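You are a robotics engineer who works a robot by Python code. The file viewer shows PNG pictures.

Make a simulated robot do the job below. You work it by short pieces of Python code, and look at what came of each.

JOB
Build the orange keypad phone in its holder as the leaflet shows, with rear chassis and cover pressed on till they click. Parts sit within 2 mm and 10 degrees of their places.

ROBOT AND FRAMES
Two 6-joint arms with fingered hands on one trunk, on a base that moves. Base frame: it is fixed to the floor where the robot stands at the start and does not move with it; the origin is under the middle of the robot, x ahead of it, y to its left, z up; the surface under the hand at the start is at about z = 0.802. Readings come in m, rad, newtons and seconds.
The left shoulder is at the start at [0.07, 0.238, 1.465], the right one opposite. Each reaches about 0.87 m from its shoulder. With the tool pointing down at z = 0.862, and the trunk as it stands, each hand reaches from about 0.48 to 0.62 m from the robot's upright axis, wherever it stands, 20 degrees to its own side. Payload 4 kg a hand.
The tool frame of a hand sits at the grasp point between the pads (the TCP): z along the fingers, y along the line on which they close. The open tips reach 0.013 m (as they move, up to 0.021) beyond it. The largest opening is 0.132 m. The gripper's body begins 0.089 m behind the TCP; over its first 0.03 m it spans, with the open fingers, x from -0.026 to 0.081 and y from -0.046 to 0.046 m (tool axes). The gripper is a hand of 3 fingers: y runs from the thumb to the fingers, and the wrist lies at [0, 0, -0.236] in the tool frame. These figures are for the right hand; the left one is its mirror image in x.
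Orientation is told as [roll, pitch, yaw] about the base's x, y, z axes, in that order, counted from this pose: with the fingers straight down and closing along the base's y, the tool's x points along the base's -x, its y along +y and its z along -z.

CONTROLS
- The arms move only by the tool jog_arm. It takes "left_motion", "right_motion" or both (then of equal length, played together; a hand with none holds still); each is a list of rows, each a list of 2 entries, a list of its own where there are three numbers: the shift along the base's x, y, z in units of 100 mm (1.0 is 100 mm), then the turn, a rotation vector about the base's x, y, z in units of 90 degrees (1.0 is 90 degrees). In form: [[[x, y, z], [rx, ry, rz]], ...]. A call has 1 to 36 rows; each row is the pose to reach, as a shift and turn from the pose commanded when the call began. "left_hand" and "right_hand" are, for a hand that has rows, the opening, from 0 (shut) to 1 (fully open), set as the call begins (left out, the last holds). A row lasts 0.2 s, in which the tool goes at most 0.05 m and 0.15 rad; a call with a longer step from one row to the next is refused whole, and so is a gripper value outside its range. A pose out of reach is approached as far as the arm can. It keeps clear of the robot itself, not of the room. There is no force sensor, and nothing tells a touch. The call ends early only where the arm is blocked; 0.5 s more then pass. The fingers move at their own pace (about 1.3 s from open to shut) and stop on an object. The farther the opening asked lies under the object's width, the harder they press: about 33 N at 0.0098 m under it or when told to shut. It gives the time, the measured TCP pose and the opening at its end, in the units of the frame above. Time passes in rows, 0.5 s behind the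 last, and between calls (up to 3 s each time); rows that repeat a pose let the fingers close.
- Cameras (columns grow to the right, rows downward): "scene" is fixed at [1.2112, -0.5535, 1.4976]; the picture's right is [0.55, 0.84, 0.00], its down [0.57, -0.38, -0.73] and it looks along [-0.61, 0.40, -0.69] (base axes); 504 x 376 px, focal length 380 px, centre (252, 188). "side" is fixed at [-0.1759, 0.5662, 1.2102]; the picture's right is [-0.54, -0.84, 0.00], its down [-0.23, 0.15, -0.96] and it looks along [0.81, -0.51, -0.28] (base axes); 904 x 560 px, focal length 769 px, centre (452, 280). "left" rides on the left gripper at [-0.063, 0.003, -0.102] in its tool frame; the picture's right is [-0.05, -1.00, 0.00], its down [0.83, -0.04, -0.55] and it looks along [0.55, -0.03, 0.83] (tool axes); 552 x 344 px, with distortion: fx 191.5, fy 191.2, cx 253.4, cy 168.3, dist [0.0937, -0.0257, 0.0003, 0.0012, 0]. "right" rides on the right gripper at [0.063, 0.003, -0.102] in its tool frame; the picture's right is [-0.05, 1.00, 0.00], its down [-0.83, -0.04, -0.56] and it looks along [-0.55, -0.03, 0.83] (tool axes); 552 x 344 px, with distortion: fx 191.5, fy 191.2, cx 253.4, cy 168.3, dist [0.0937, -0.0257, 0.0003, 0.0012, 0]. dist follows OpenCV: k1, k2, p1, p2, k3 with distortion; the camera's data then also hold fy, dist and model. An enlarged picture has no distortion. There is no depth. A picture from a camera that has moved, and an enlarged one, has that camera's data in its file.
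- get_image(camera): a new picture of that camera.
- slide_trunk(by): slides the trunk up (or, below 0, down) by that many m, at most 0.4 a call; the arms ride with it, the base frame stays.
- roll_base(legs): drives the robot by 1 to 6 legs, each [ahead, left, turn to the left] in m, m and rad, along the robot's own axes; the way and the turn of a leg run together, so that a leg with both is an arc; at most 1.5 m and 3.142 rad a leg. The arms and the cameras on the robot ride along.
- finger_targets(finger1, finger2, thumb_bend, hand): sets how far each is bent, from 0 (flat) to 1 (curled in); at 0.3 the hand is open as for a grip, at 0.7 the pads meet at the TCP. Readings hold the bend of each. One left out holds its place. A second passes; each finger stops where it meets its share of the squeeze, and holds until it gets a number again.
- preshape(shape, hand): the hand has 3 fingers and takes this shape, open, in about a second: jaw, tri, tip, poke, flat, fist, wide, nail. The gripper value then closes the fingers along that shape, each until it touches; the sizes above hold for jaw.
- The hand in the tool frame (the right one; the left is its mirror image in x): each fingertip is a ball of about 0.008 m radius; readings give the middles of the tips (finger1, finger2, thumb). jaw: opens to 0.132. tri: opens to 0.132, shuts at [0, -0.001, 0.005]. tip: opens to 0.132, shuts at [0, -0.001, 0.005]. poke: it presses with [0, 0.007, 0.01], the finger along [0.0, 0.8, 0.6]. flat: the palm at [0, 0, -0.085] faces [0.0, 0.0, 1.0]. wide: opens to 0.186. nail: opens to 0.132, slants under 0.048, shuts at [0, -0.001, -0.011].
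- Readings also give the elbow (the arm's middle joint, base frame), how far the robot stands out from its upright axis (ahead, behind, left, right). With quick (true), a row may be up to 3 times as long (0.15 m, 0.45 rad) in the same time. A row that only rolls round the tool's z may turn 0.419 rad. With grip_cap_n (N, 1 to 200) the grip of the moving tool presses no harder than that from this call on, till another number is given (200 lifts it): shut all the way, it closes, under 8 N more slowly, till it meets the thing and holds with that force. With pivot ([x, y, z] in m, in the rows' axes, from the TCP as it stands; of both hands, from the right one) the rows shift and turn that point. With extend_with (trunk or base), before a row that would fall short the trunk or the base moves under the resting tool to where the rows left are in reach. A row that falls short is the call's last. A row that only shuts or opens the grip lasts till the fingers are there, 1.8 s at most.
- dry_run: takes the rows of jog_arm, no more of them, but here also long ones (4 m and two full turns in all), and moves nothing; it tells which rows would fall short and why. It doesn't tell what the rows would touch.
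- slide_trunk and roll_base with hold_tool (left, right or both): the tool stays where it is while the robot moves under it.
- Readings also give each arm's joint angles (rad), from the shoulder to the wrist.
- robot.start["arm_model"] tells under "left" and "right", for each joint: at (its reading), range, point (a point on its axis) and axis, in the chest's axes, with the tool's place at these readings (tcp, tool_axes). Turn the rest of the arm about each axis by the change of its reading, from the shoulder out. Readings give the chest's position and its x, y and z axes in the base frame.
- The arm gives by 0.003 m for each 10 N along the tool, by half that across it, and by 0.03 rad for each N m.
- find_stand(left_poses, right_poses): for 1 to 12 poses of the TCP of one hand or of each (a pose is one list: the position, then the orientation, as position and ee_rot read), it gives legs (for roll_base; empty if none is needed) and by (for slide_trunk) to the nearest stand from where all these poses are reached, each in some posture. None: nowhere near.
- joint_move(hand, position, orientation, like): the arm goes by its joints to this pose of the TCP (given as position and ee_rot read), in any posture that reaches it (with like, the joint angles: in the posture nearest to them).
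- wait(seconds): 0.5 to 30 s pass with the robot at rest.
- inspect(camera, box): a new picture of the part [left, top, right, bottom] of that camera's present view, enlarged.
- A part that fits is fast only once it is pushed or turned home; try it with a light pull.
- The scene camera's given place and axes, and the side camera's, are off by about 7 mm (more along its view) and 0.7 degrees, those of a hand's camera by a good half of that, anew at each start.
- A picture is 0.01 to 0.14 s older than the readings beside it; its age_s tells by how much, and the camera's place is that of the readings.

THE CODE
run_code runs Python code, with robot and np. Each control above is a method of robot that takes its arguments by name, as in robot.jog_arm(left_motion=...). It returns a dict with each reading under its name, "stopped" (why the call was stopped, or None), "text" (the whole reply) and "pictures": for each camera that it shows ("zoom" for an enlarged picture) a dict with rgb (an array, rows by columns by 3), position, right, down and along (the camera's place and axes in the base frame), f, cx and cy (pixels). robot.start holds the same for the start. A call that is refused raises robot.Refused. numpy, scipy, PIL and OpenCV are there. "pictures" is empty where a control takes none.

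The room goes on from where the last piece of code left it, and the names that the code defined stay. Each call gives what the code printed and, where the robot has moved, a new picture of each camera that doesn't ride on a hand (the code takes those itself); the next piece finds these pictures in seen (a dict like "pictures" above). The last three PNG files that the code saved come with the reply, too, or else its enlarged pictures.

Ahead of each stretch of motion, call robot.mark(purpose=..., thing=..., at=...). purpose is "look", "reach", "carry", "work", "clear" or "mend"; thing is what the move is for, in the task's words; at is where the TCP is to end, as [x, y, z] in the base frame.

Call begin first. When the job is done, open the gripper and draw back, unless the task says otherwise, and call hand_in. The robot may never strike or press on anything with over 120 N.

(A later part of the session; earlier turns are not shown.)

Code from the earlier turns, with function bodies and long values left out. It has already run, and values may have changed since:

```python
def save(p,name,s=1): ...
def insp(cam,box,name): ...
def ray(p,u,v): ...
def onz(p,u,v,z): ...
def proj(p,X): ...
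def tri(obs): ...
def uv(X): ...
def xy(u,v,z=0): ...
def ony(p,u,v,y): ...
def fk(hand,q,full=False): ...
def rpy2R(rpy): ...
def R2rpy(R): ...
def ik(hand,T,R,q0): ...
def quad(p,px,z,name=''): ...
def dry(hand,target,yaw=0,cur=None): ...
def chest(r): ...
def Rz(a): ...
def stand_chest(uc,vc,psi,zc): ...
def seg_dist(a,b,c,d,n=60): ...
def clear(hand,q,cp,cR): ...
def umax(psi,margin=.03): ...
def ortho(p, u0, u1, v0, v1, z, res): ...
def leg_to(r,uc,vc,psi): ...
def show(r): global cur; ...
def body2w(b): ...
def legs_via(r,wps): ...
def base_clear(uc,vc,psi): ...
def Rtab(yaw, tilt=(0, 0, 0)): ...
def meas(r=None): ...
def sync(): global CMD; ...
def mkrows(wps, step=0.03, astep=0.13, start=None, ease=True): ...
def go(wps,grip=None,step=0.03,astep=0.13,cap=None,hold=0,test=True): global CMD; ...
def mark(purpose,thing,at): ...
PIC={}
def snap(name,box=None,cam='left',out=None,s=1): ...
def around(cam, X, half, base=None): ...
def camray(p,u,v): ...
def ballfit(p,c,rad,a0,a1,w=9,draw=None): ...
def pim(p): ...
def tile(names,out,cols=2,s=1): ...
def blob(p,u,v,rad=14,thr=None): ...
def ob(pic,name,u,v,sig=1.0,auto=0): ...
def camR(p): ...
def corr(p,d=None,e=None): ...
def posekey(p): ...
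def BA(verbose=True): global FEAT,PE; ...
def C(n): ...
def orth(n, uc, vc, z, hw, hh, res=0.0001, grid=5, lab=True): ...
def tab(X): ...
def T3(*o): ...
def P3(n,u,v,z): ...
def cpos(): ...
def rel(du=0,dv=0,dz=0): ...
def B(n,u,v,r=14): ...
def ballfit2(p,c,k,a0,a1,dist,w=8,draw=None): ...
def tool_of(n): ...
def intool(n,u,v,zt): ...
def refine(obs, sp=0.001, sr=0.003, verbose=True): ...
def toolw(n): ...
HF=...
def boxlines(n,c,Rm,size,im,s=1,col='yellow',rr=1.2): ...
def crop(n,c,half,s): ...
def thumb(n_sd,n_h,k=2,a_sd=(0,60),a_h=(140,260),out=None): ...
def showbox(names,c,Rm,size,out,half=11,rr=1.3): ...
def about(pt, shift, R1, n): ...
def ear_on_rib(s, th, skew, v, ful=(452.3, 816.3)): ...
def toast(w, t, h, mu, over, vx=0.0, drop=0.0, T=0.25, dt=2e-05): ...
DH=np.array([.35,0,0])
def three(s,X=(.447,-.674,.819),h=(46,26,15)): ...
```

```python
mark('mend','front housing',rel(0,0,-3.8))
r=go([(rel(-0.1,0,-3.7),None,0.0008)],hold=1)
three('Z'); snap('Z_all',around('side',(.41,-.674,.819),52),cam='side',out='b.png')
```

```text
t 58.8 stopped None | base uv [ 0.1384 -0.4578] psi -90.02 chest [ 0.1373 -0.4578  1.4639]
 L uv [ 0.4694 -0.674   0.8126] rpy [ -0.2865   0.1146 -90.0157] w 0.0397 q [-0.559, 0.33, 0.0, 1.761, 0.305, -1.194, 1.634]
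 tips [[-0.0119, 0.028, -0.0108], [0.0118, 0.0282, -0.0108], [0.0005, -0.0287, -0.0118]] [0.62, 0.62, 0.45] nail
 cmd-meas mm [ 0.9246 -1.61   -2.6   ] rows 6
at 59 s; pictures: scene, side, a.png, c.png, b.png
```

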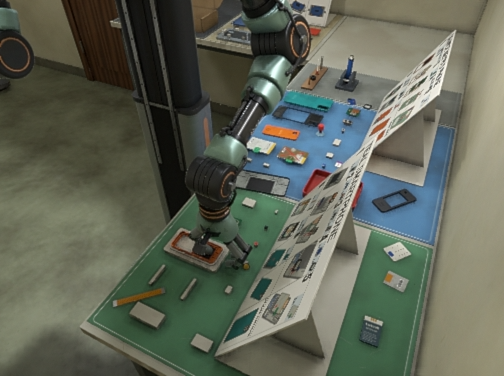

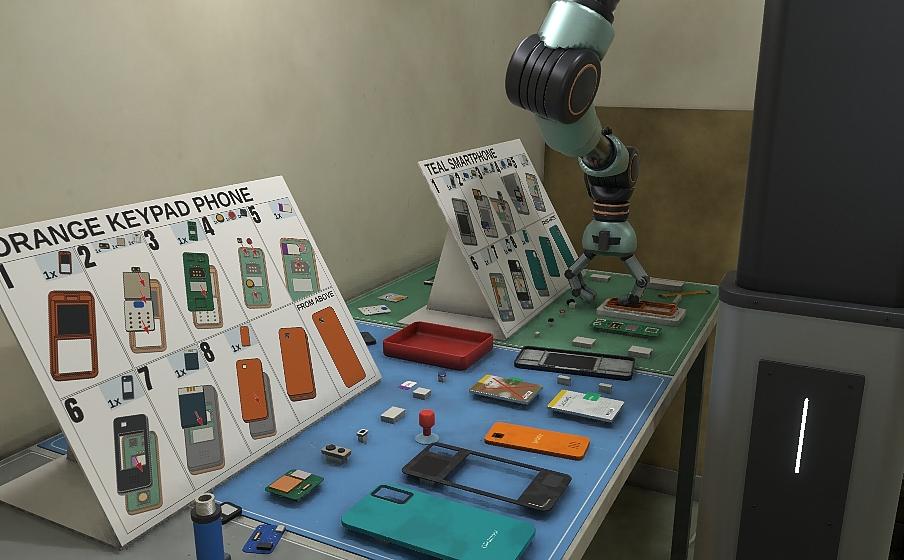

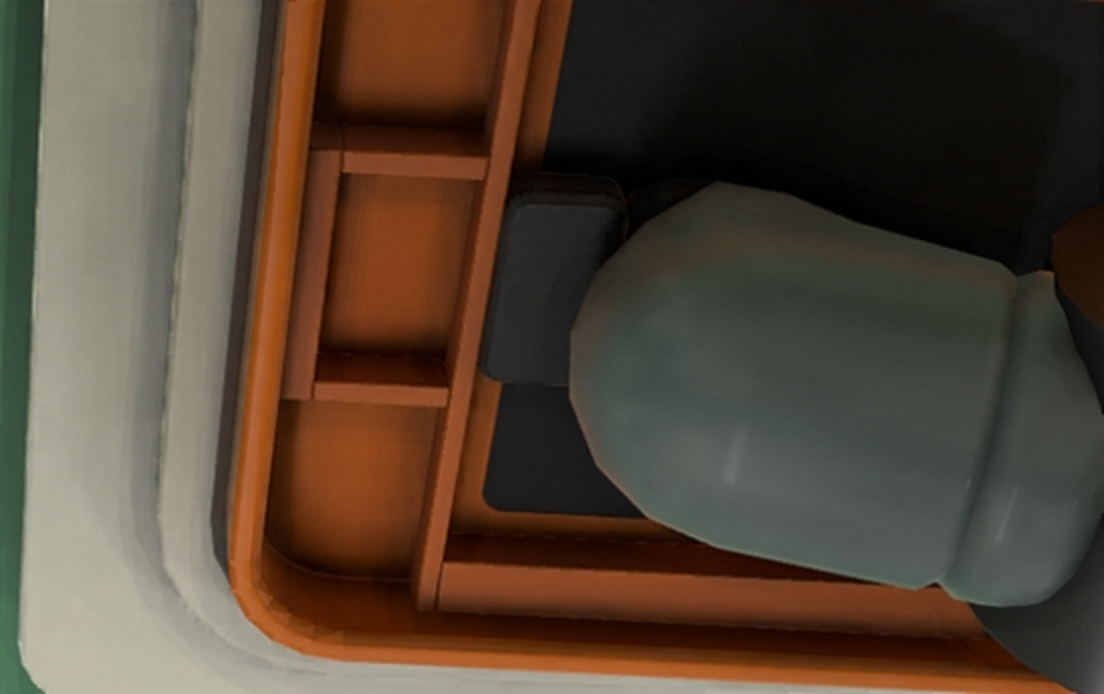

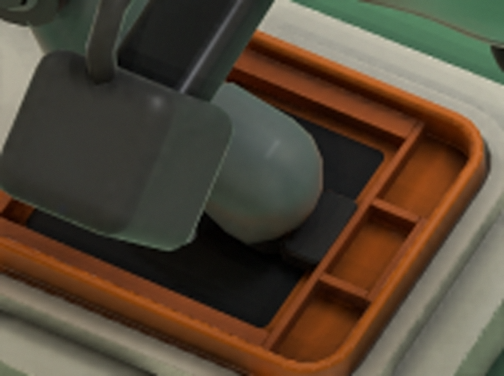

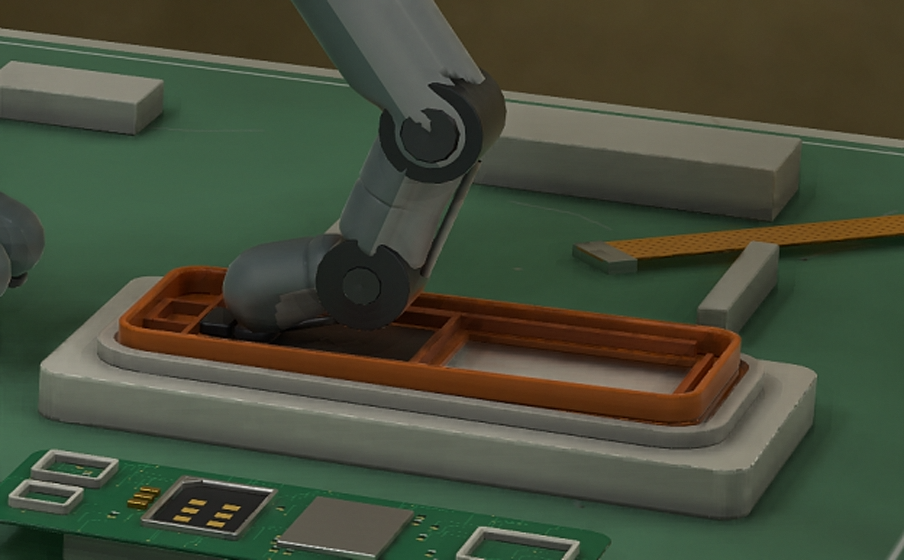

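```python
r=go([(rel(-1.1,0,-0.3),None)],hold=1)
three('AA'); snap('AA_all',around('side',(.41,-.674,.819),52),cam='side',out='c.png')
```

```text
t 59.7 stopped None | base uv [ 0.1385 -0.4579] psi -90.02 chest [ 0.1375 -0.458   1.4639]
 L uv [ 0.4689 -0.6736  0.8111] rpy [ -0.1719   0.1146 -90.0157] w 0.0394 q [-0.559, 0.326, 0.0, 1.759, 0.3, -1.192, 1.632]
 tips [[-0.0119, 0.028, -0.0108], [0.0118, 0.0282, -0.0108], [-0.0004, -0.0272, -0.0118]] [0.62, 0.62, 0.46] nail
 cmd-meas mm [ 0.2901 -2.0015 -1.4   ] rows 2
at 60 s; pictures: scene, side, a.png, b.png, c.png
```

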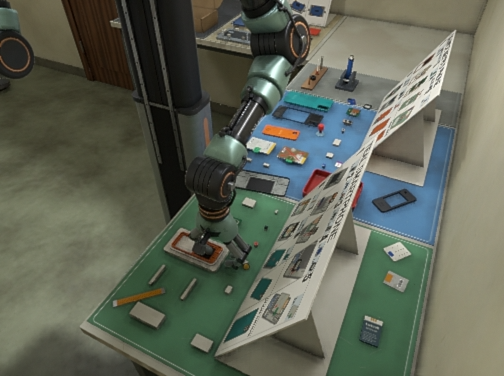

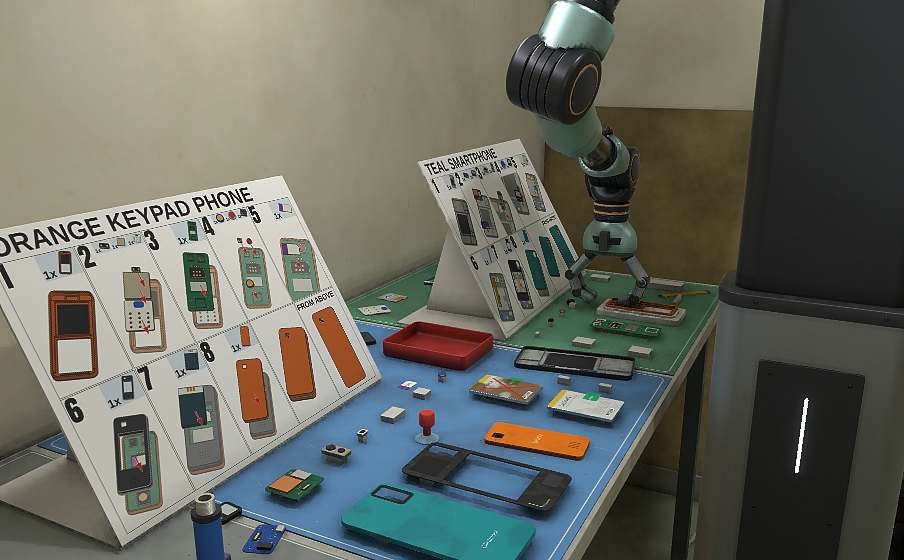

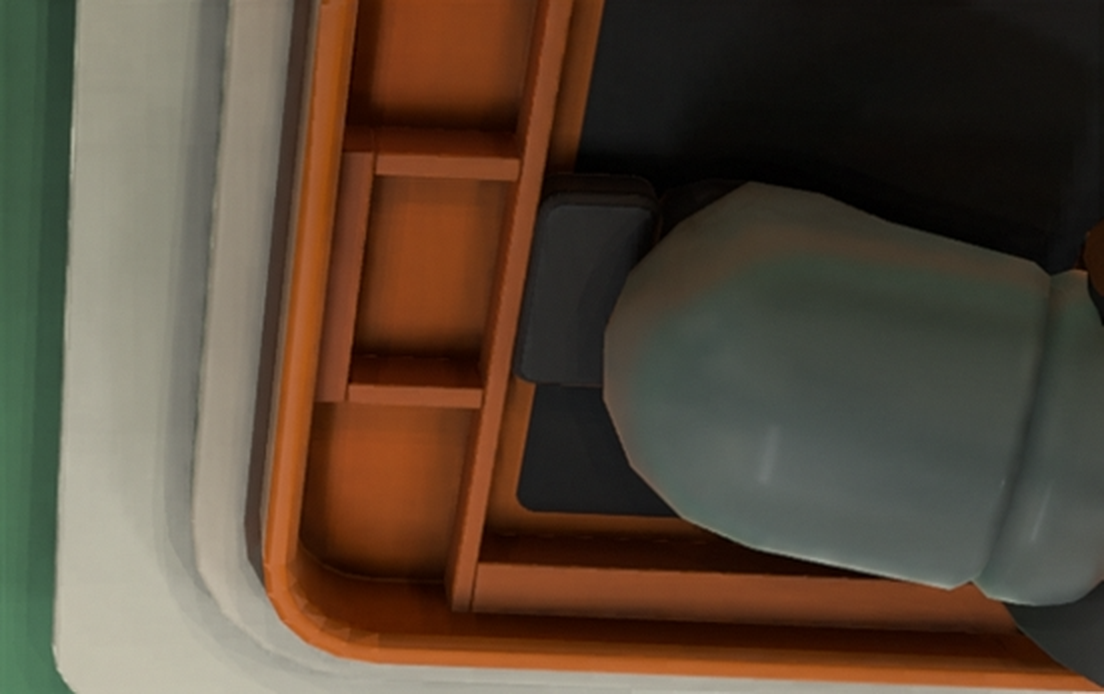

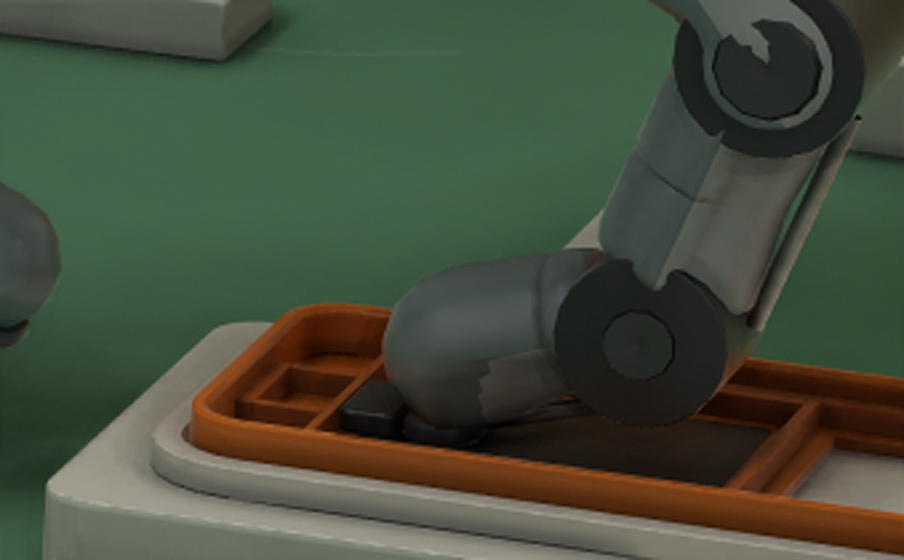

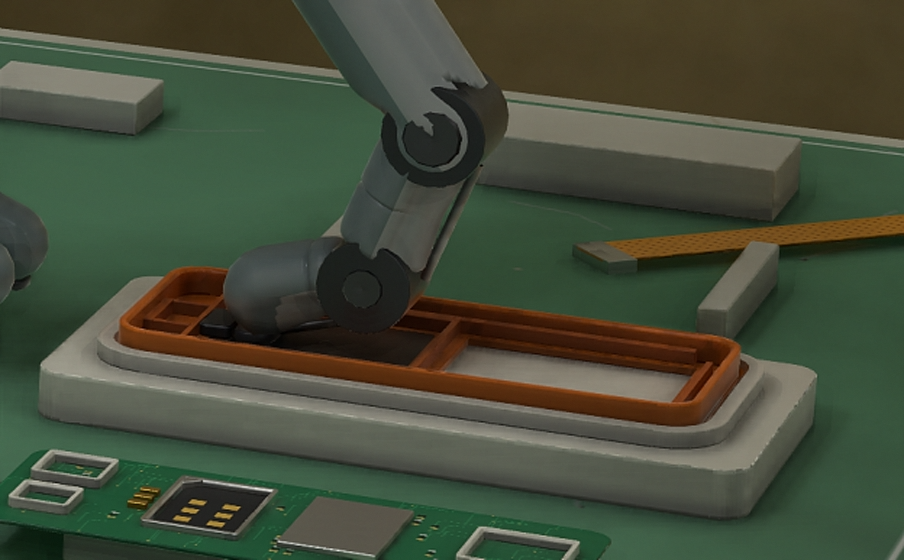

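```python
mark('mend','earpiece',rel(0.5,0,3.6))
r=go([(rel(0.6,0,3.6),None)],hold=1,cap=1)
three('AB'); snap('AB_all',around('side',(.41,-.674,.819),52),cam='side',out='c.png')
```

```text
t 60.4 stopped None | base uv [ 0.1385 -0.4579] psi -90.02 chest [ 0.1376 -0.4578  1.4639]
 L uv [ 0.4687 -0.674   0.8144] rpy [ -0.2865   0.1146 -90.0157] w 0.0394 q [-0.564, 0.332, 0.0, 1.773, 0.305, -1.201, 1.639]
 tips [[-0.0119, 0.028, -0.0108], [0.0118, 0.0282, -0.0108], [-0.0004, -0.0272, -0.0118]] [0.62, 0.62, 0.46] nail
 cmd-meas mm [ 1.1446 -1.5711 -1.1   ] rows 2
at 61 s; pictures: scene, side, a.png, b.png, c.png
```

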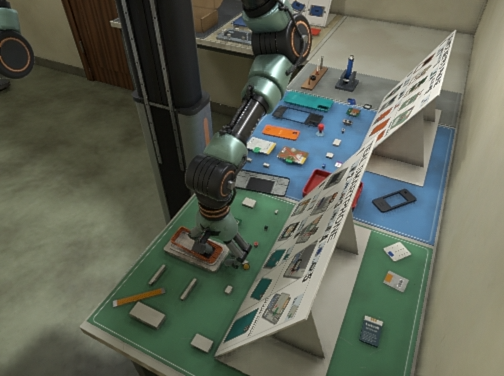

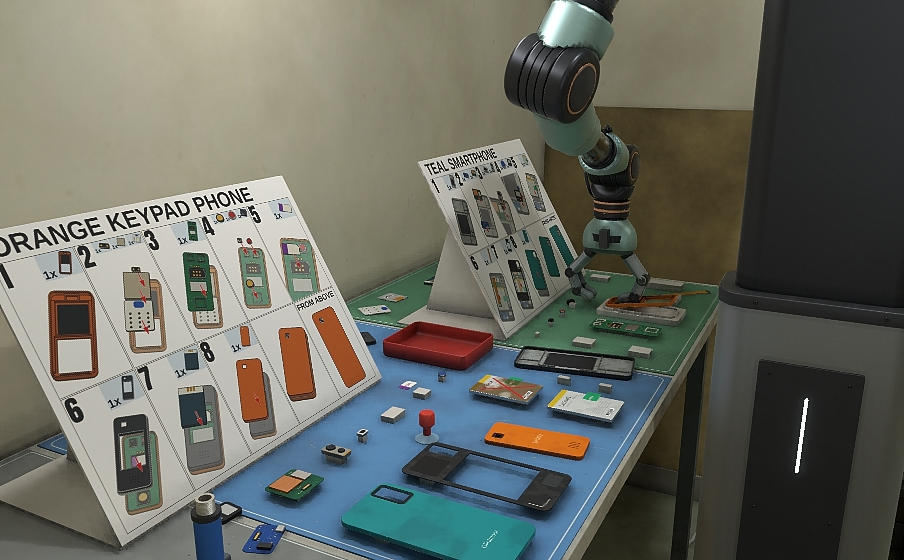

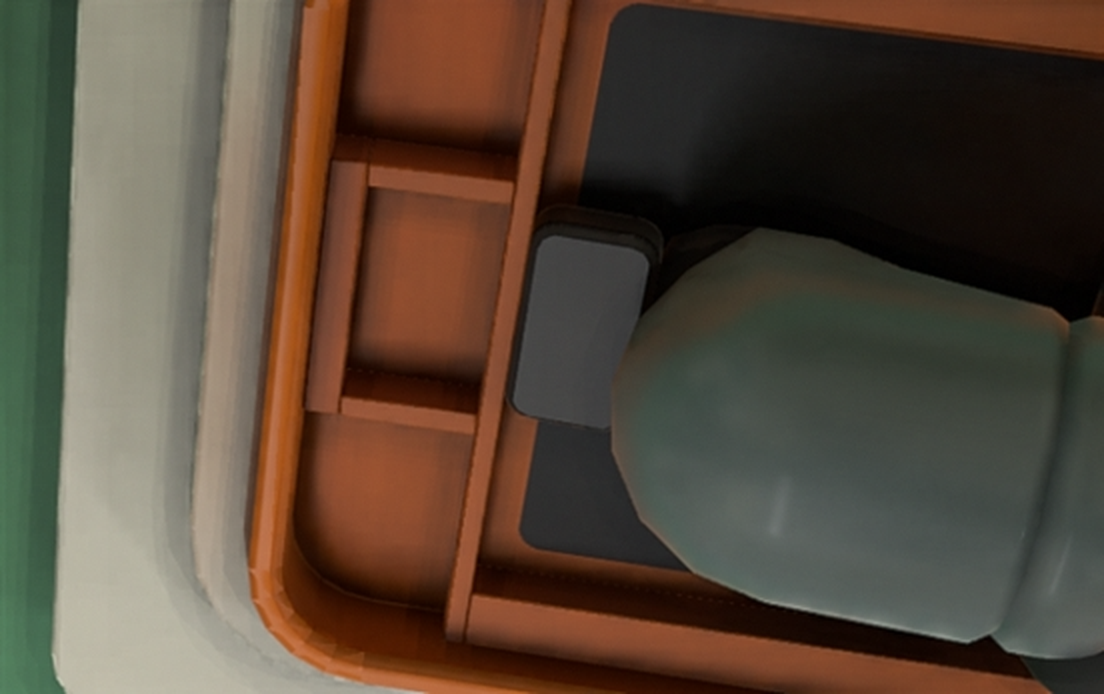

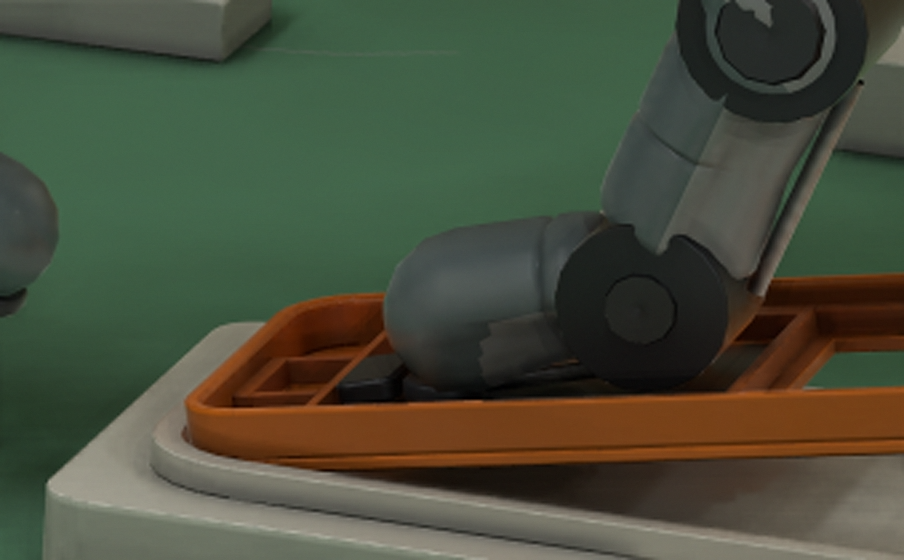

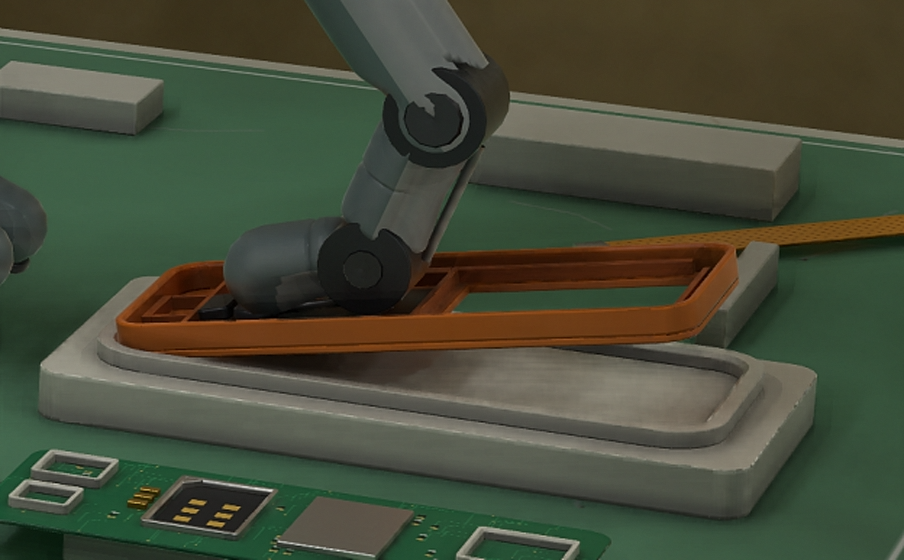

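```python
print(cpos())
mark('mend','front housing (lower it back into its holder)',(0.465,-0.6755,0.8093))
r=go([(rel(-0.6,0,-3.7),None,0.0008)])
r=go([(rel(-1.1,0,-0.3),None)],hold=1)
show(r)
three('m1',(0.44,-0.674,0.815))
```

```text
[ 0.4698 -0.6756  0.8133]
t 61.8 stopped None | base uv [ 0.1384 -0.4578] psi -90.02 chest [ 0.1376 -0.4577  1.4639]
 L uv [ 0.4683 -0.6745  0.8102] rpy [ -0.2292   0.1719 -90.1303] w 0.0396 q [-0.557, 0.326, 0.0, 1.758, 0.302, -1.194, 1.632]
 tips [[-0.0119, 0.028, -0.0108], [0.0118, 0.0282, -0.0108], [-0.0004, -0.0284, -0.0119]] [0.62, 0.62, 0.45] nail
 cmd-meas mm [ 0.85   -1.0547 -0.6   ] rows 5
t 62.7 stopped None | base uv [ 0.1385 -0.4579] psi -90.02 chest [ 0.1379 -0.4577  1.4639]
 L uv [ 0.4672 -0.6749  0.8104] rpy [ -0.2292   0.1146 -90.1303] w 0.0397 q [-0.557, 0.321, 0.0, 1.758, 0.297, -1.194, 1.63]
 tips [[-0.0119, 0.028, -0.0108], [0.0118, 0.0282, -0.0108], [0.0003, -0.028, -0.0111]] [0.62, 0.62, 0.46] nail
 cmd-meas mm [ 0.8968 -0.6872 -1.1   ] rows 2
t 62.7 stopped None | base uv [ 0.1385 -0.4579] psi -90.02 chest [ 0.1379 -0.4577  1.4639]
 L uv [ 0.4672 -0.6749  0.8104] rpy [ -0.2292   0.1146 -90.1303] w 0.0397 q [-0.557, 0.321, 0.0, 1.758, 0.297, -1.194, 1.63]
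 tips [[-0.0119, 0.028, -0.0108], [0.0118, 0.0282, -0.0108], [0.0003, -0.028, -0.0111]] [0.62, 0.62, 0.46] nail
at 63 s; pictures: scene, side, a.png, b.png, c.png
```

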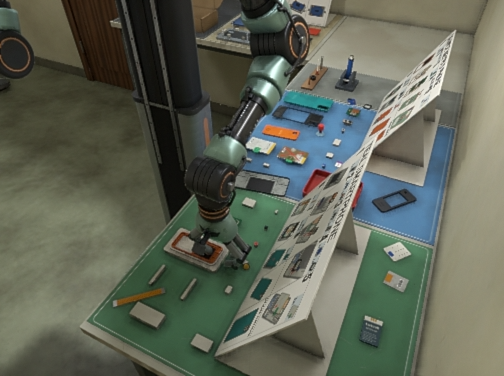

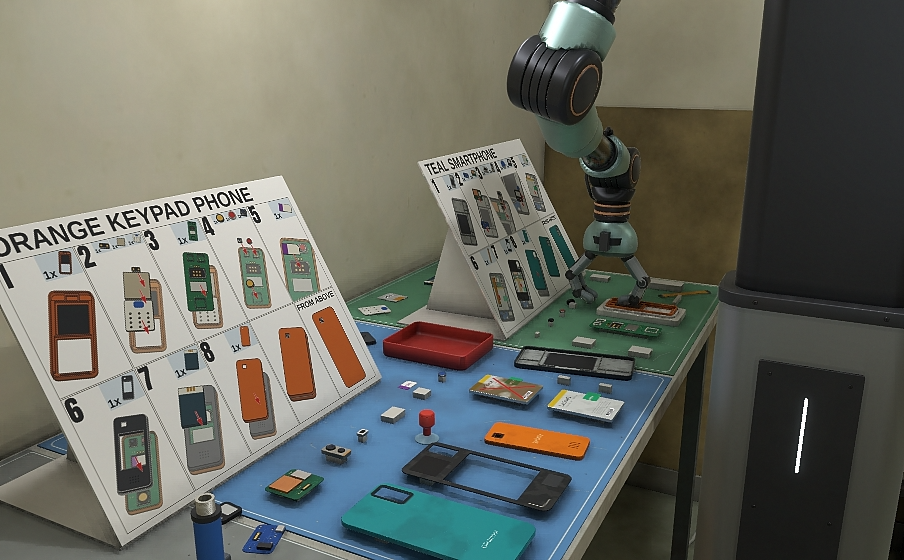

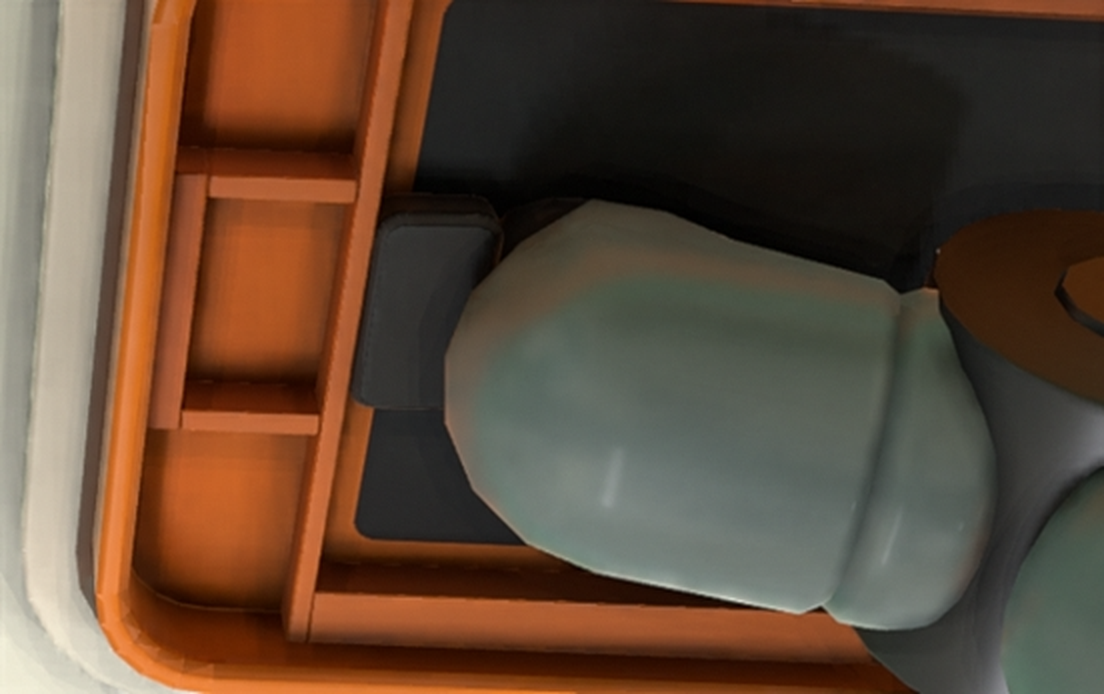

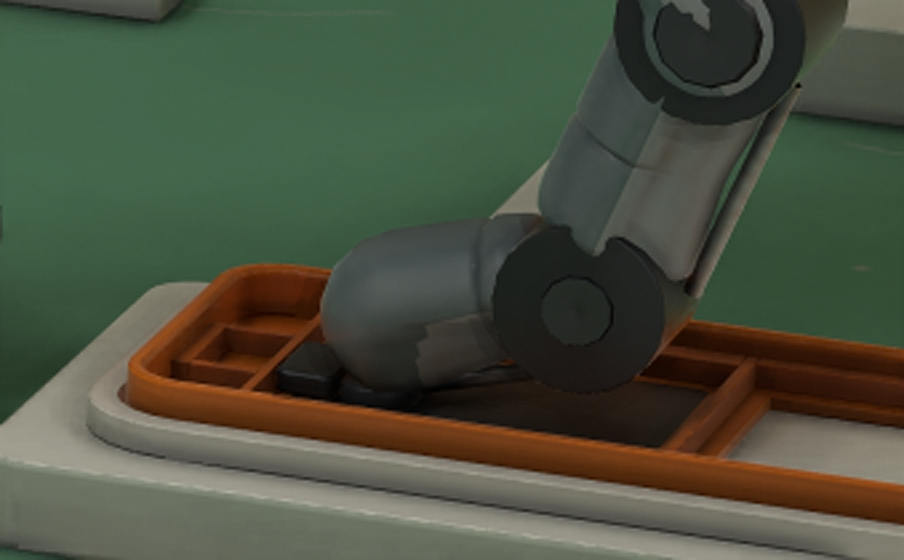

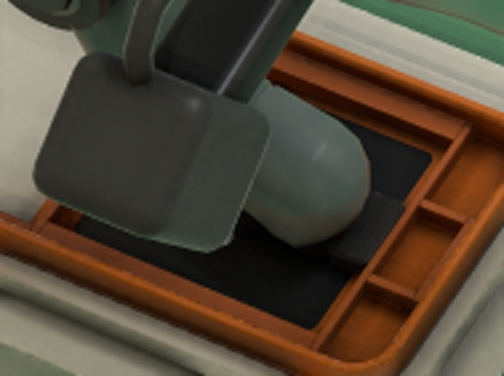

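```python
snap('m1_sd2',around('side',(.41,-.674,.816),56),cam='side',out='a.png')
snap('m1_sc2',around('scene',(.41,-.674,.816),42),cam='scene',out='b.png')
snap('m1_full',None,out='c.png',s=2)
print([k for k in PIC])
```

```text
['A_holder', 'A_full', 'B_full', 'B_hold', 'B_board', 'B_sd', 'B_f1', 'B_f2', 'h_sc', 'h_sd', 'z1', 'z2', 'board_sc', 'f1', 'z3', 'cover_sd', 'cover_sc', 'sim_sd', 'sim_sc', 'B_b2', 'B_ear', 'B_h1', 'B_h2', 'S_top', 'S_bot', 'C_full', 'C_ear', 'C_sd', 'C_ear2', 'C_sc', 'C_brd', 'C_cam', 'C_blk', 'S_blk', 'D_ear', 'D_sd', 'E_ear', 'E_sd', 'F_ear', 'F_sd', 'G_ear', 'G_sd', 'G_sc', 'H_ear', 'H_sd', 'I_ear', 'I_sd', 'J_ear', 'J_sd', 'K_ear', 'K_sd', 'K_sc', 'L_ear', 'L_sd', 'L_sc', 'L_wide', 'M_ear', 'M_sd', 'M_sc', 'N_ear', 'N_sd', 'N_sc', 'O_ear', 'O_sd', 'O_sc', 'P_ear', 'P_sd', 'P_sc', 'Q_ear', 'Q_sd', 'Q_sc', 'R_ear', 'R_sd', 'R_sc', 'S_ear', 'S_sd', 'S_sc', 'T_ear', 'T_sd', 'T_sc', 'U_ear', 'U_sd', 'U_sc', 'V_ear', 'V_sd', 'V_sc', 'W_ear', 'W_sd', 'W_sc', 'X_ear', 'X_sd', 'X_sc', 'Y_ear', 'Y_sd', 'Y_sc', 'Z_ear', 'Z_sd', 'Z_sc', 'Z_all', 'AA_ear', 'AA_sd', 'AA_sc', 'AA_all', 'AB_ear', 'AB_sd', 'AB_sc', 'AB_all', 'm1_ear', 'm1_sd', 'm1_sc', 'm1_sd2', 'm1_sc2', 'm1_full']
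at 63 s; pictures: a.png, b.png, c.png
```

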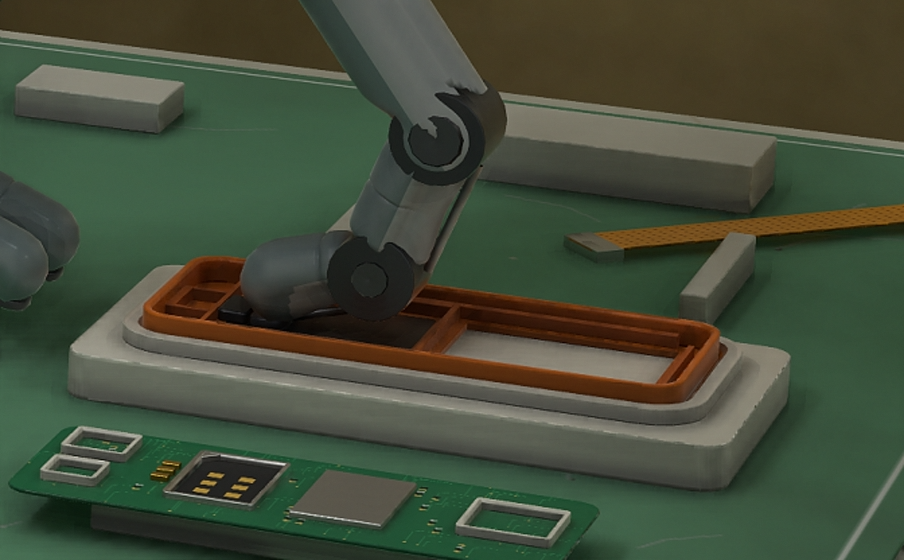

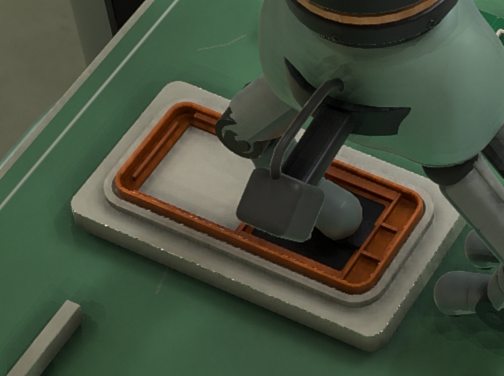

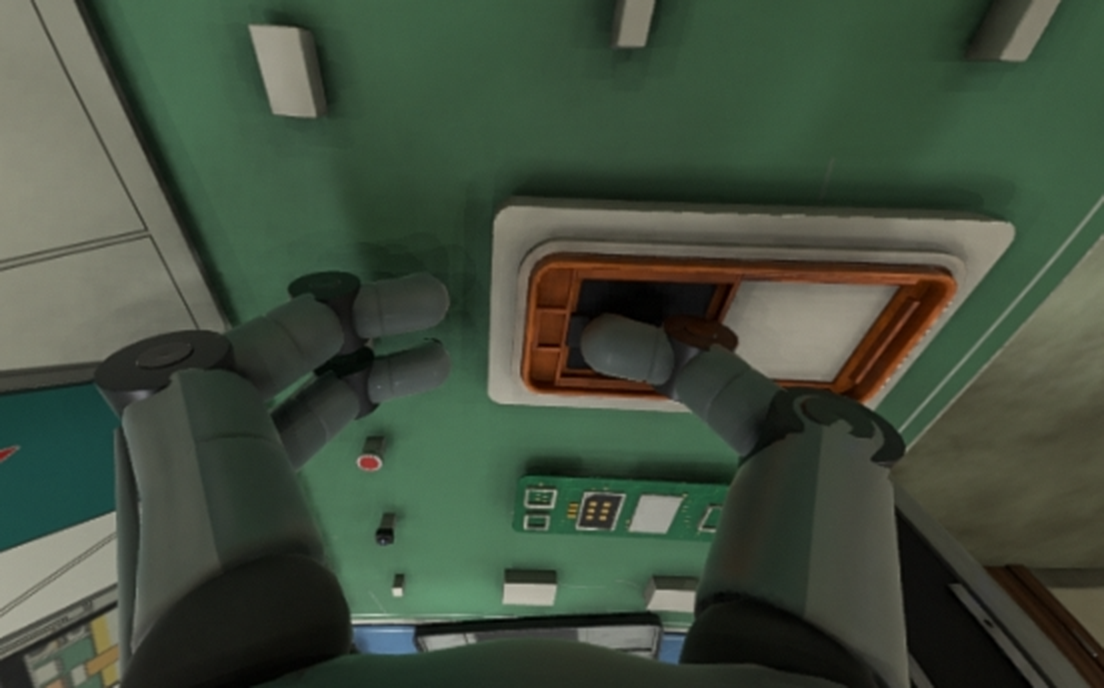

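```python
mark('mend','earpiece (slide it off the rib to pinch it)',(0.4722,-0.6752,0.8118))
p=cpos()
r=go([((0.4670,-0.6754,0.8105),None),((0.4672,-0.6754,0.8152),None),((0.4722,-0.6752,0.8152),None),((0.4722,-0.6752,0.8116),None,0.002)],hold=1)
three('m2',(0.445,-0.674,0.816))
```

```text
t 64.5 stopped None | base uv [ 0.1384 -0.4578] psi -90.02 chest [ 0.1374 -0.4577  1.4639]
 L uv [ 0.4704 -0.6742  0.8137] rpy [ -0.3438   0.0573 -89.9584] w 0.0404 q [-0.564, 0.34, 0.0, 1.768, 0.314, -1.196, 1.639]
 tips [[-0.0119, 0.028, -0.0108], [0.0118, 0.0282, -0.0108], [-0.0001, -0.0309, -0.0111]] [0.62, 0.62, 0.43] nail
 cmd-meas mm [ 1.8111 -0.9592 -2.1   ] rows 6
at 64 s; pictures: scene, side, a.png, b.png, c.png
```

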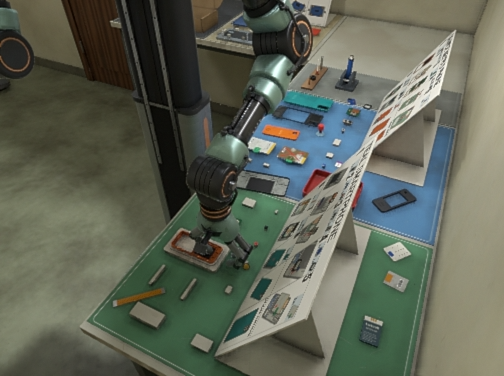

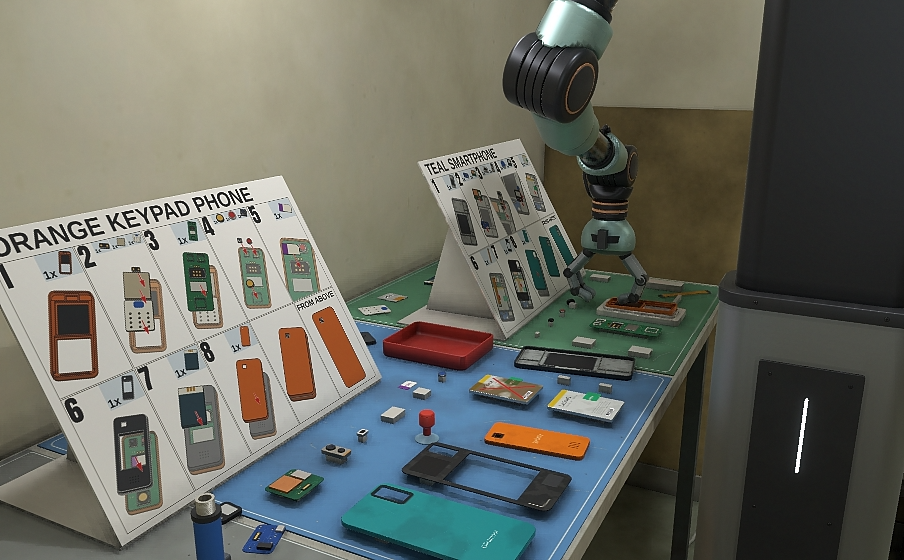

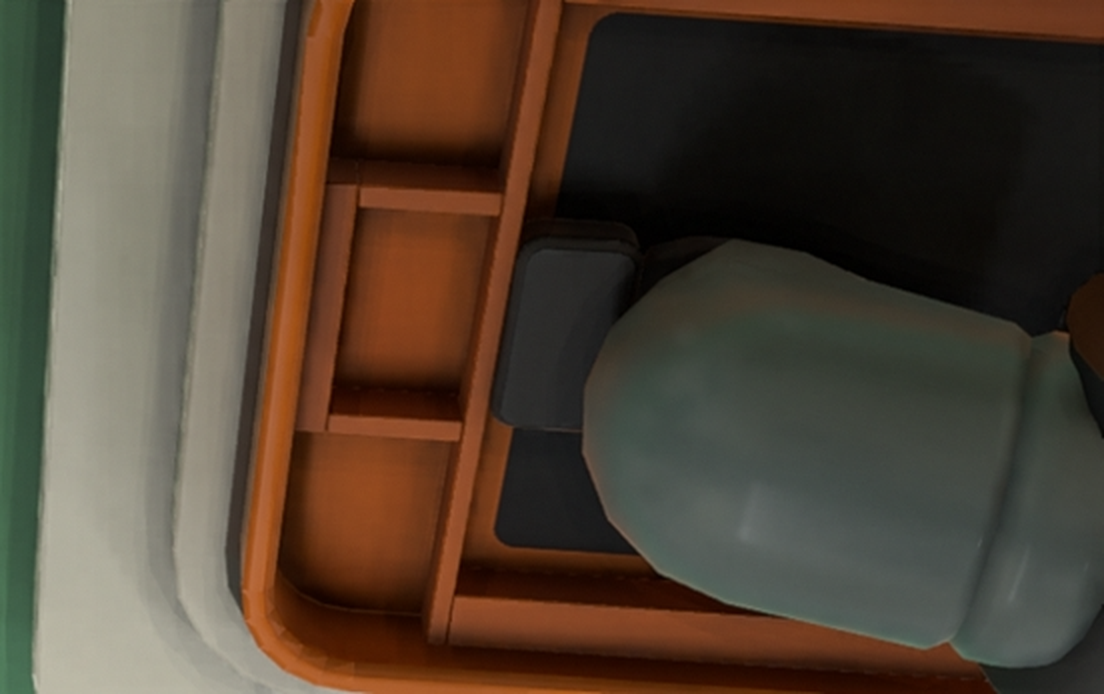

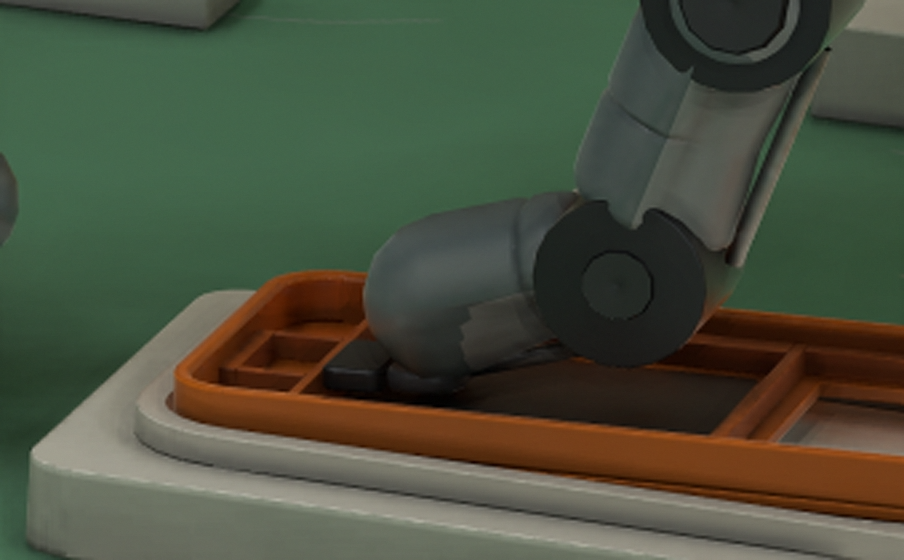

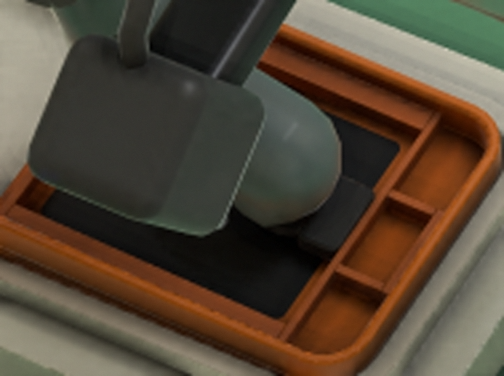

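```python
r=go([((0.4665,-0.6753,0.8108),None,0.0015)],hold=1)
r=go([((0.4665,-0.6753,0.8165),None)],hold=1)
three('m3',(0.435,-0.674,0.816),h=(46,34,15))
```

```text
t 65.9 stopped None | base uv [ 0.1386 -0.4578] psi -90.02 chest [ 0.138  -0.4578  1.4639]
 L uv [ 0.4643 -0.6741  0.812 ] rpy [ -0.2292   0.2292 -90.1876] w 0.0392 q [-0.56, 0.319, 0.0, 1.766, 0.291, -1.199, 1.634]
 tips [[-0.0119, 0.028, -0.0108], [0.0118, 0.0282, -0.0108], [0.0003, -0.0277, -0.013]] [0.62, 0.62, 0.47] nail
 cmd-meas mm [ 2.2002 -1.1749 -1.2   ] rows 5
t 66.5 stopped None | base uv [ 0.1386 -0.4578] psi -90.02 chest [ 0.1393 -0.4585  1.4631]
 L uv [ 0.4663 -0.675   0.8178] rpy [ -0.1719   0.1719 -89.9584] w 0.0389 q [-0.569, 0.326, 0.0, 1.789, 0.297, -1.211, 1.642]
 tips [[-0.0119, 0.028, -0.0108], [0.0118, 0.0282, -0.0108], [-0.0001, -0.026, -0.0121]] [0.62, 0.62, 0.47] nail
 cmd-meas mm [ 0.1538 -0.3132 -1.3   ] rows 2
at 67 s; pictures: scene, side, a.png, b.png, c.png
```

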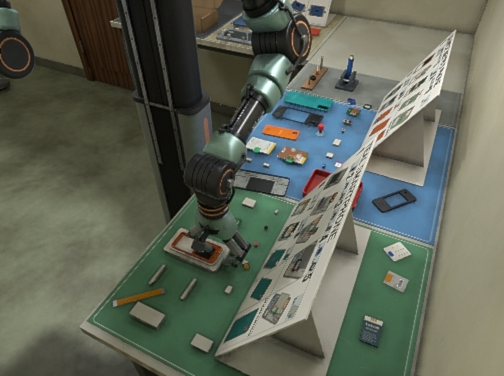

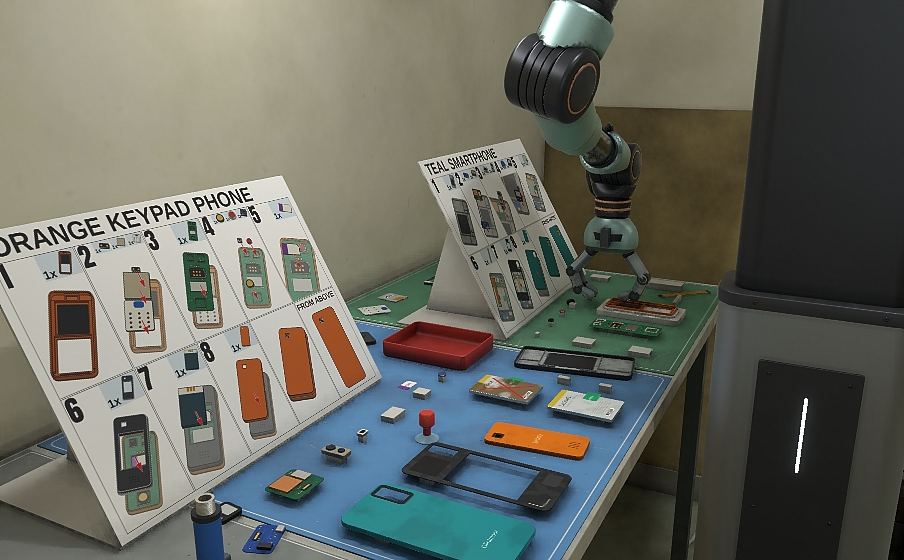

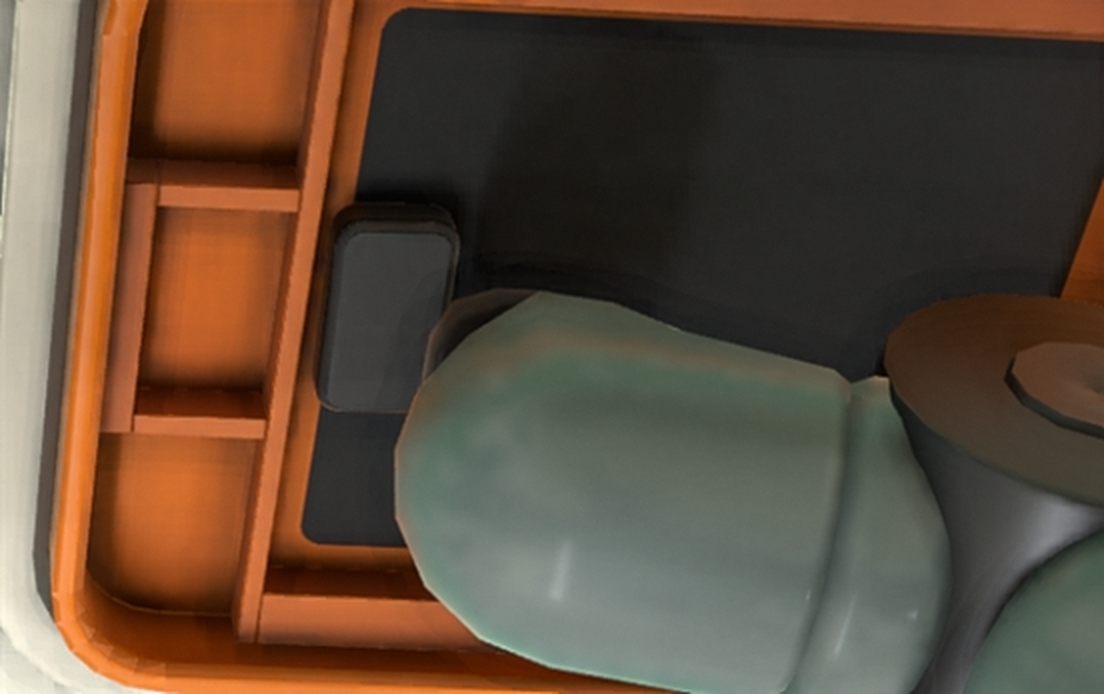

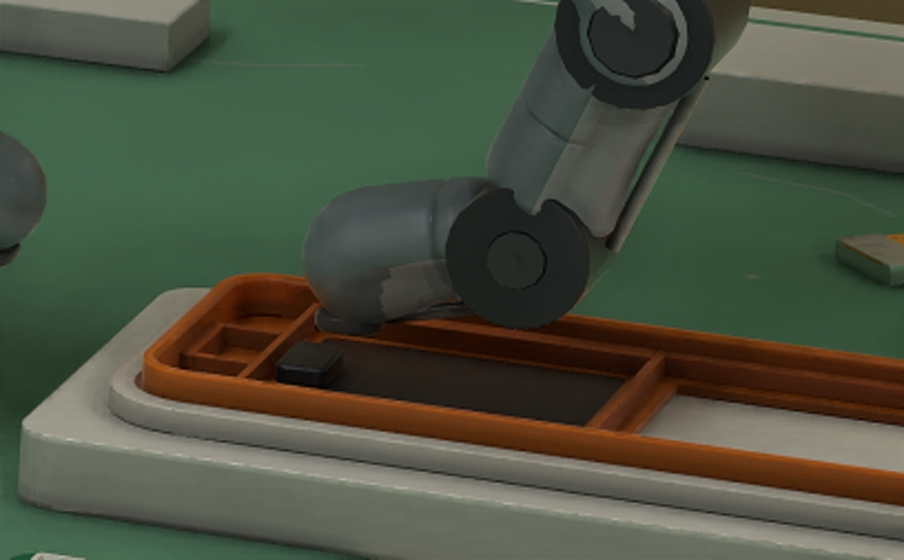

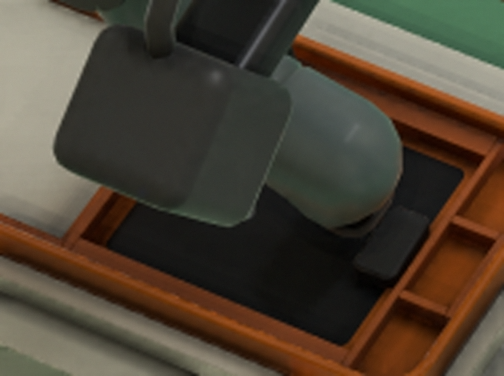

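```python
print(HF,DH)
orth('m3_ear',.447,-.676,.816,.022,.020,res=0.00005).save('a.png')
```

```text
{'r0': (451.97, -692.53, 816.3), 'r1': (408.45, -692.23, 816.3), 'r2': (452.11, -655.75, 816.3), 'r3': (408.62, -655.56, 816.3), 'q0': (453.48, -680.68, 816.3), 'q1': (453.5, -667.75, 816.3)} [0.35 0.   0.  ]
at 67 s; pictures: a.png
```

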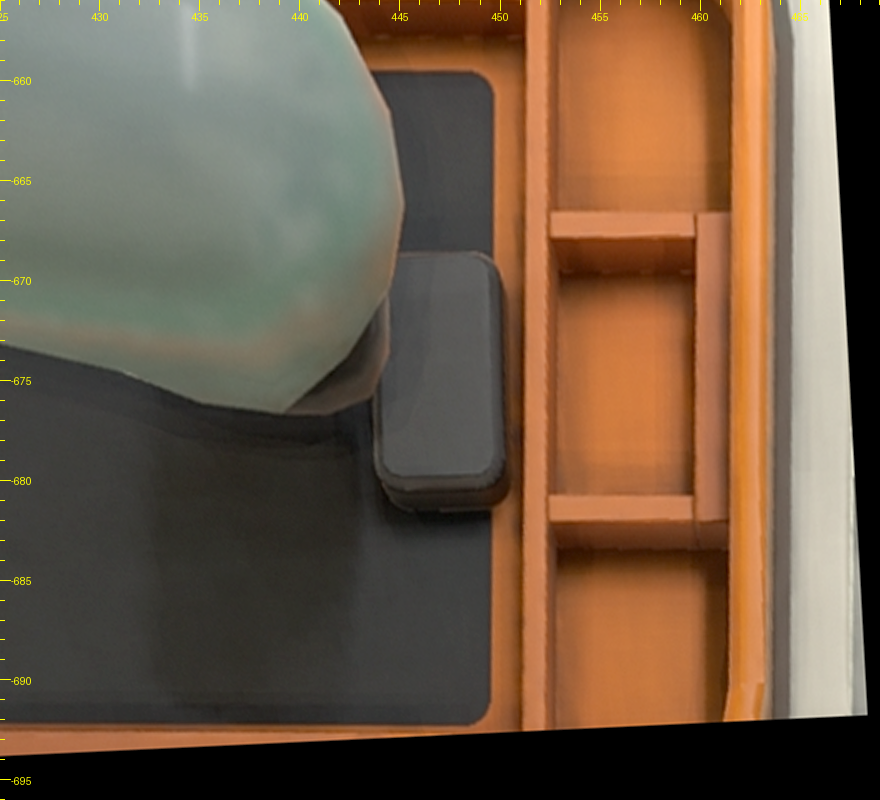

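```python
mark('mend','earpiece (slide it off the rib to pinch it)',(0.4700,-0.6753,0.8113))
r=go([(rel(3.5,0,0),None),(rel(3.5,0,0),None),(rel(3.5,0,-5.2),None,0.002)],hold=1)
three('m4',(0.44,-0.674,0.816),h=(46,26,15))
```

```text
t 67.8 stopped None | base uv [ 0.1385 -0.4579] psi -90.02 chest [ 0.1391 -0.4586  1.4631]
 L uv [ 0.4713 -0.6731  0.8123] rpy [ -0.2292   0.1719 -90.073 ] w 0.0391 q [-0.562, 0.333, 0.0, 1.765, 0.307, -1.196, 1.635]
 tips [[-0.0119, 0.028, -0.0108], [0.0118, 0.0282, -0.0108], [0.0, -0.0289, -0.0127]] [0.62, 0.62, 0.45] nail
 cmd-meas mm [-1.2737 -2.1624 -1.    ] rows 6
at 68 s; pictures: scene, side, a.png, b.png, c.png
```

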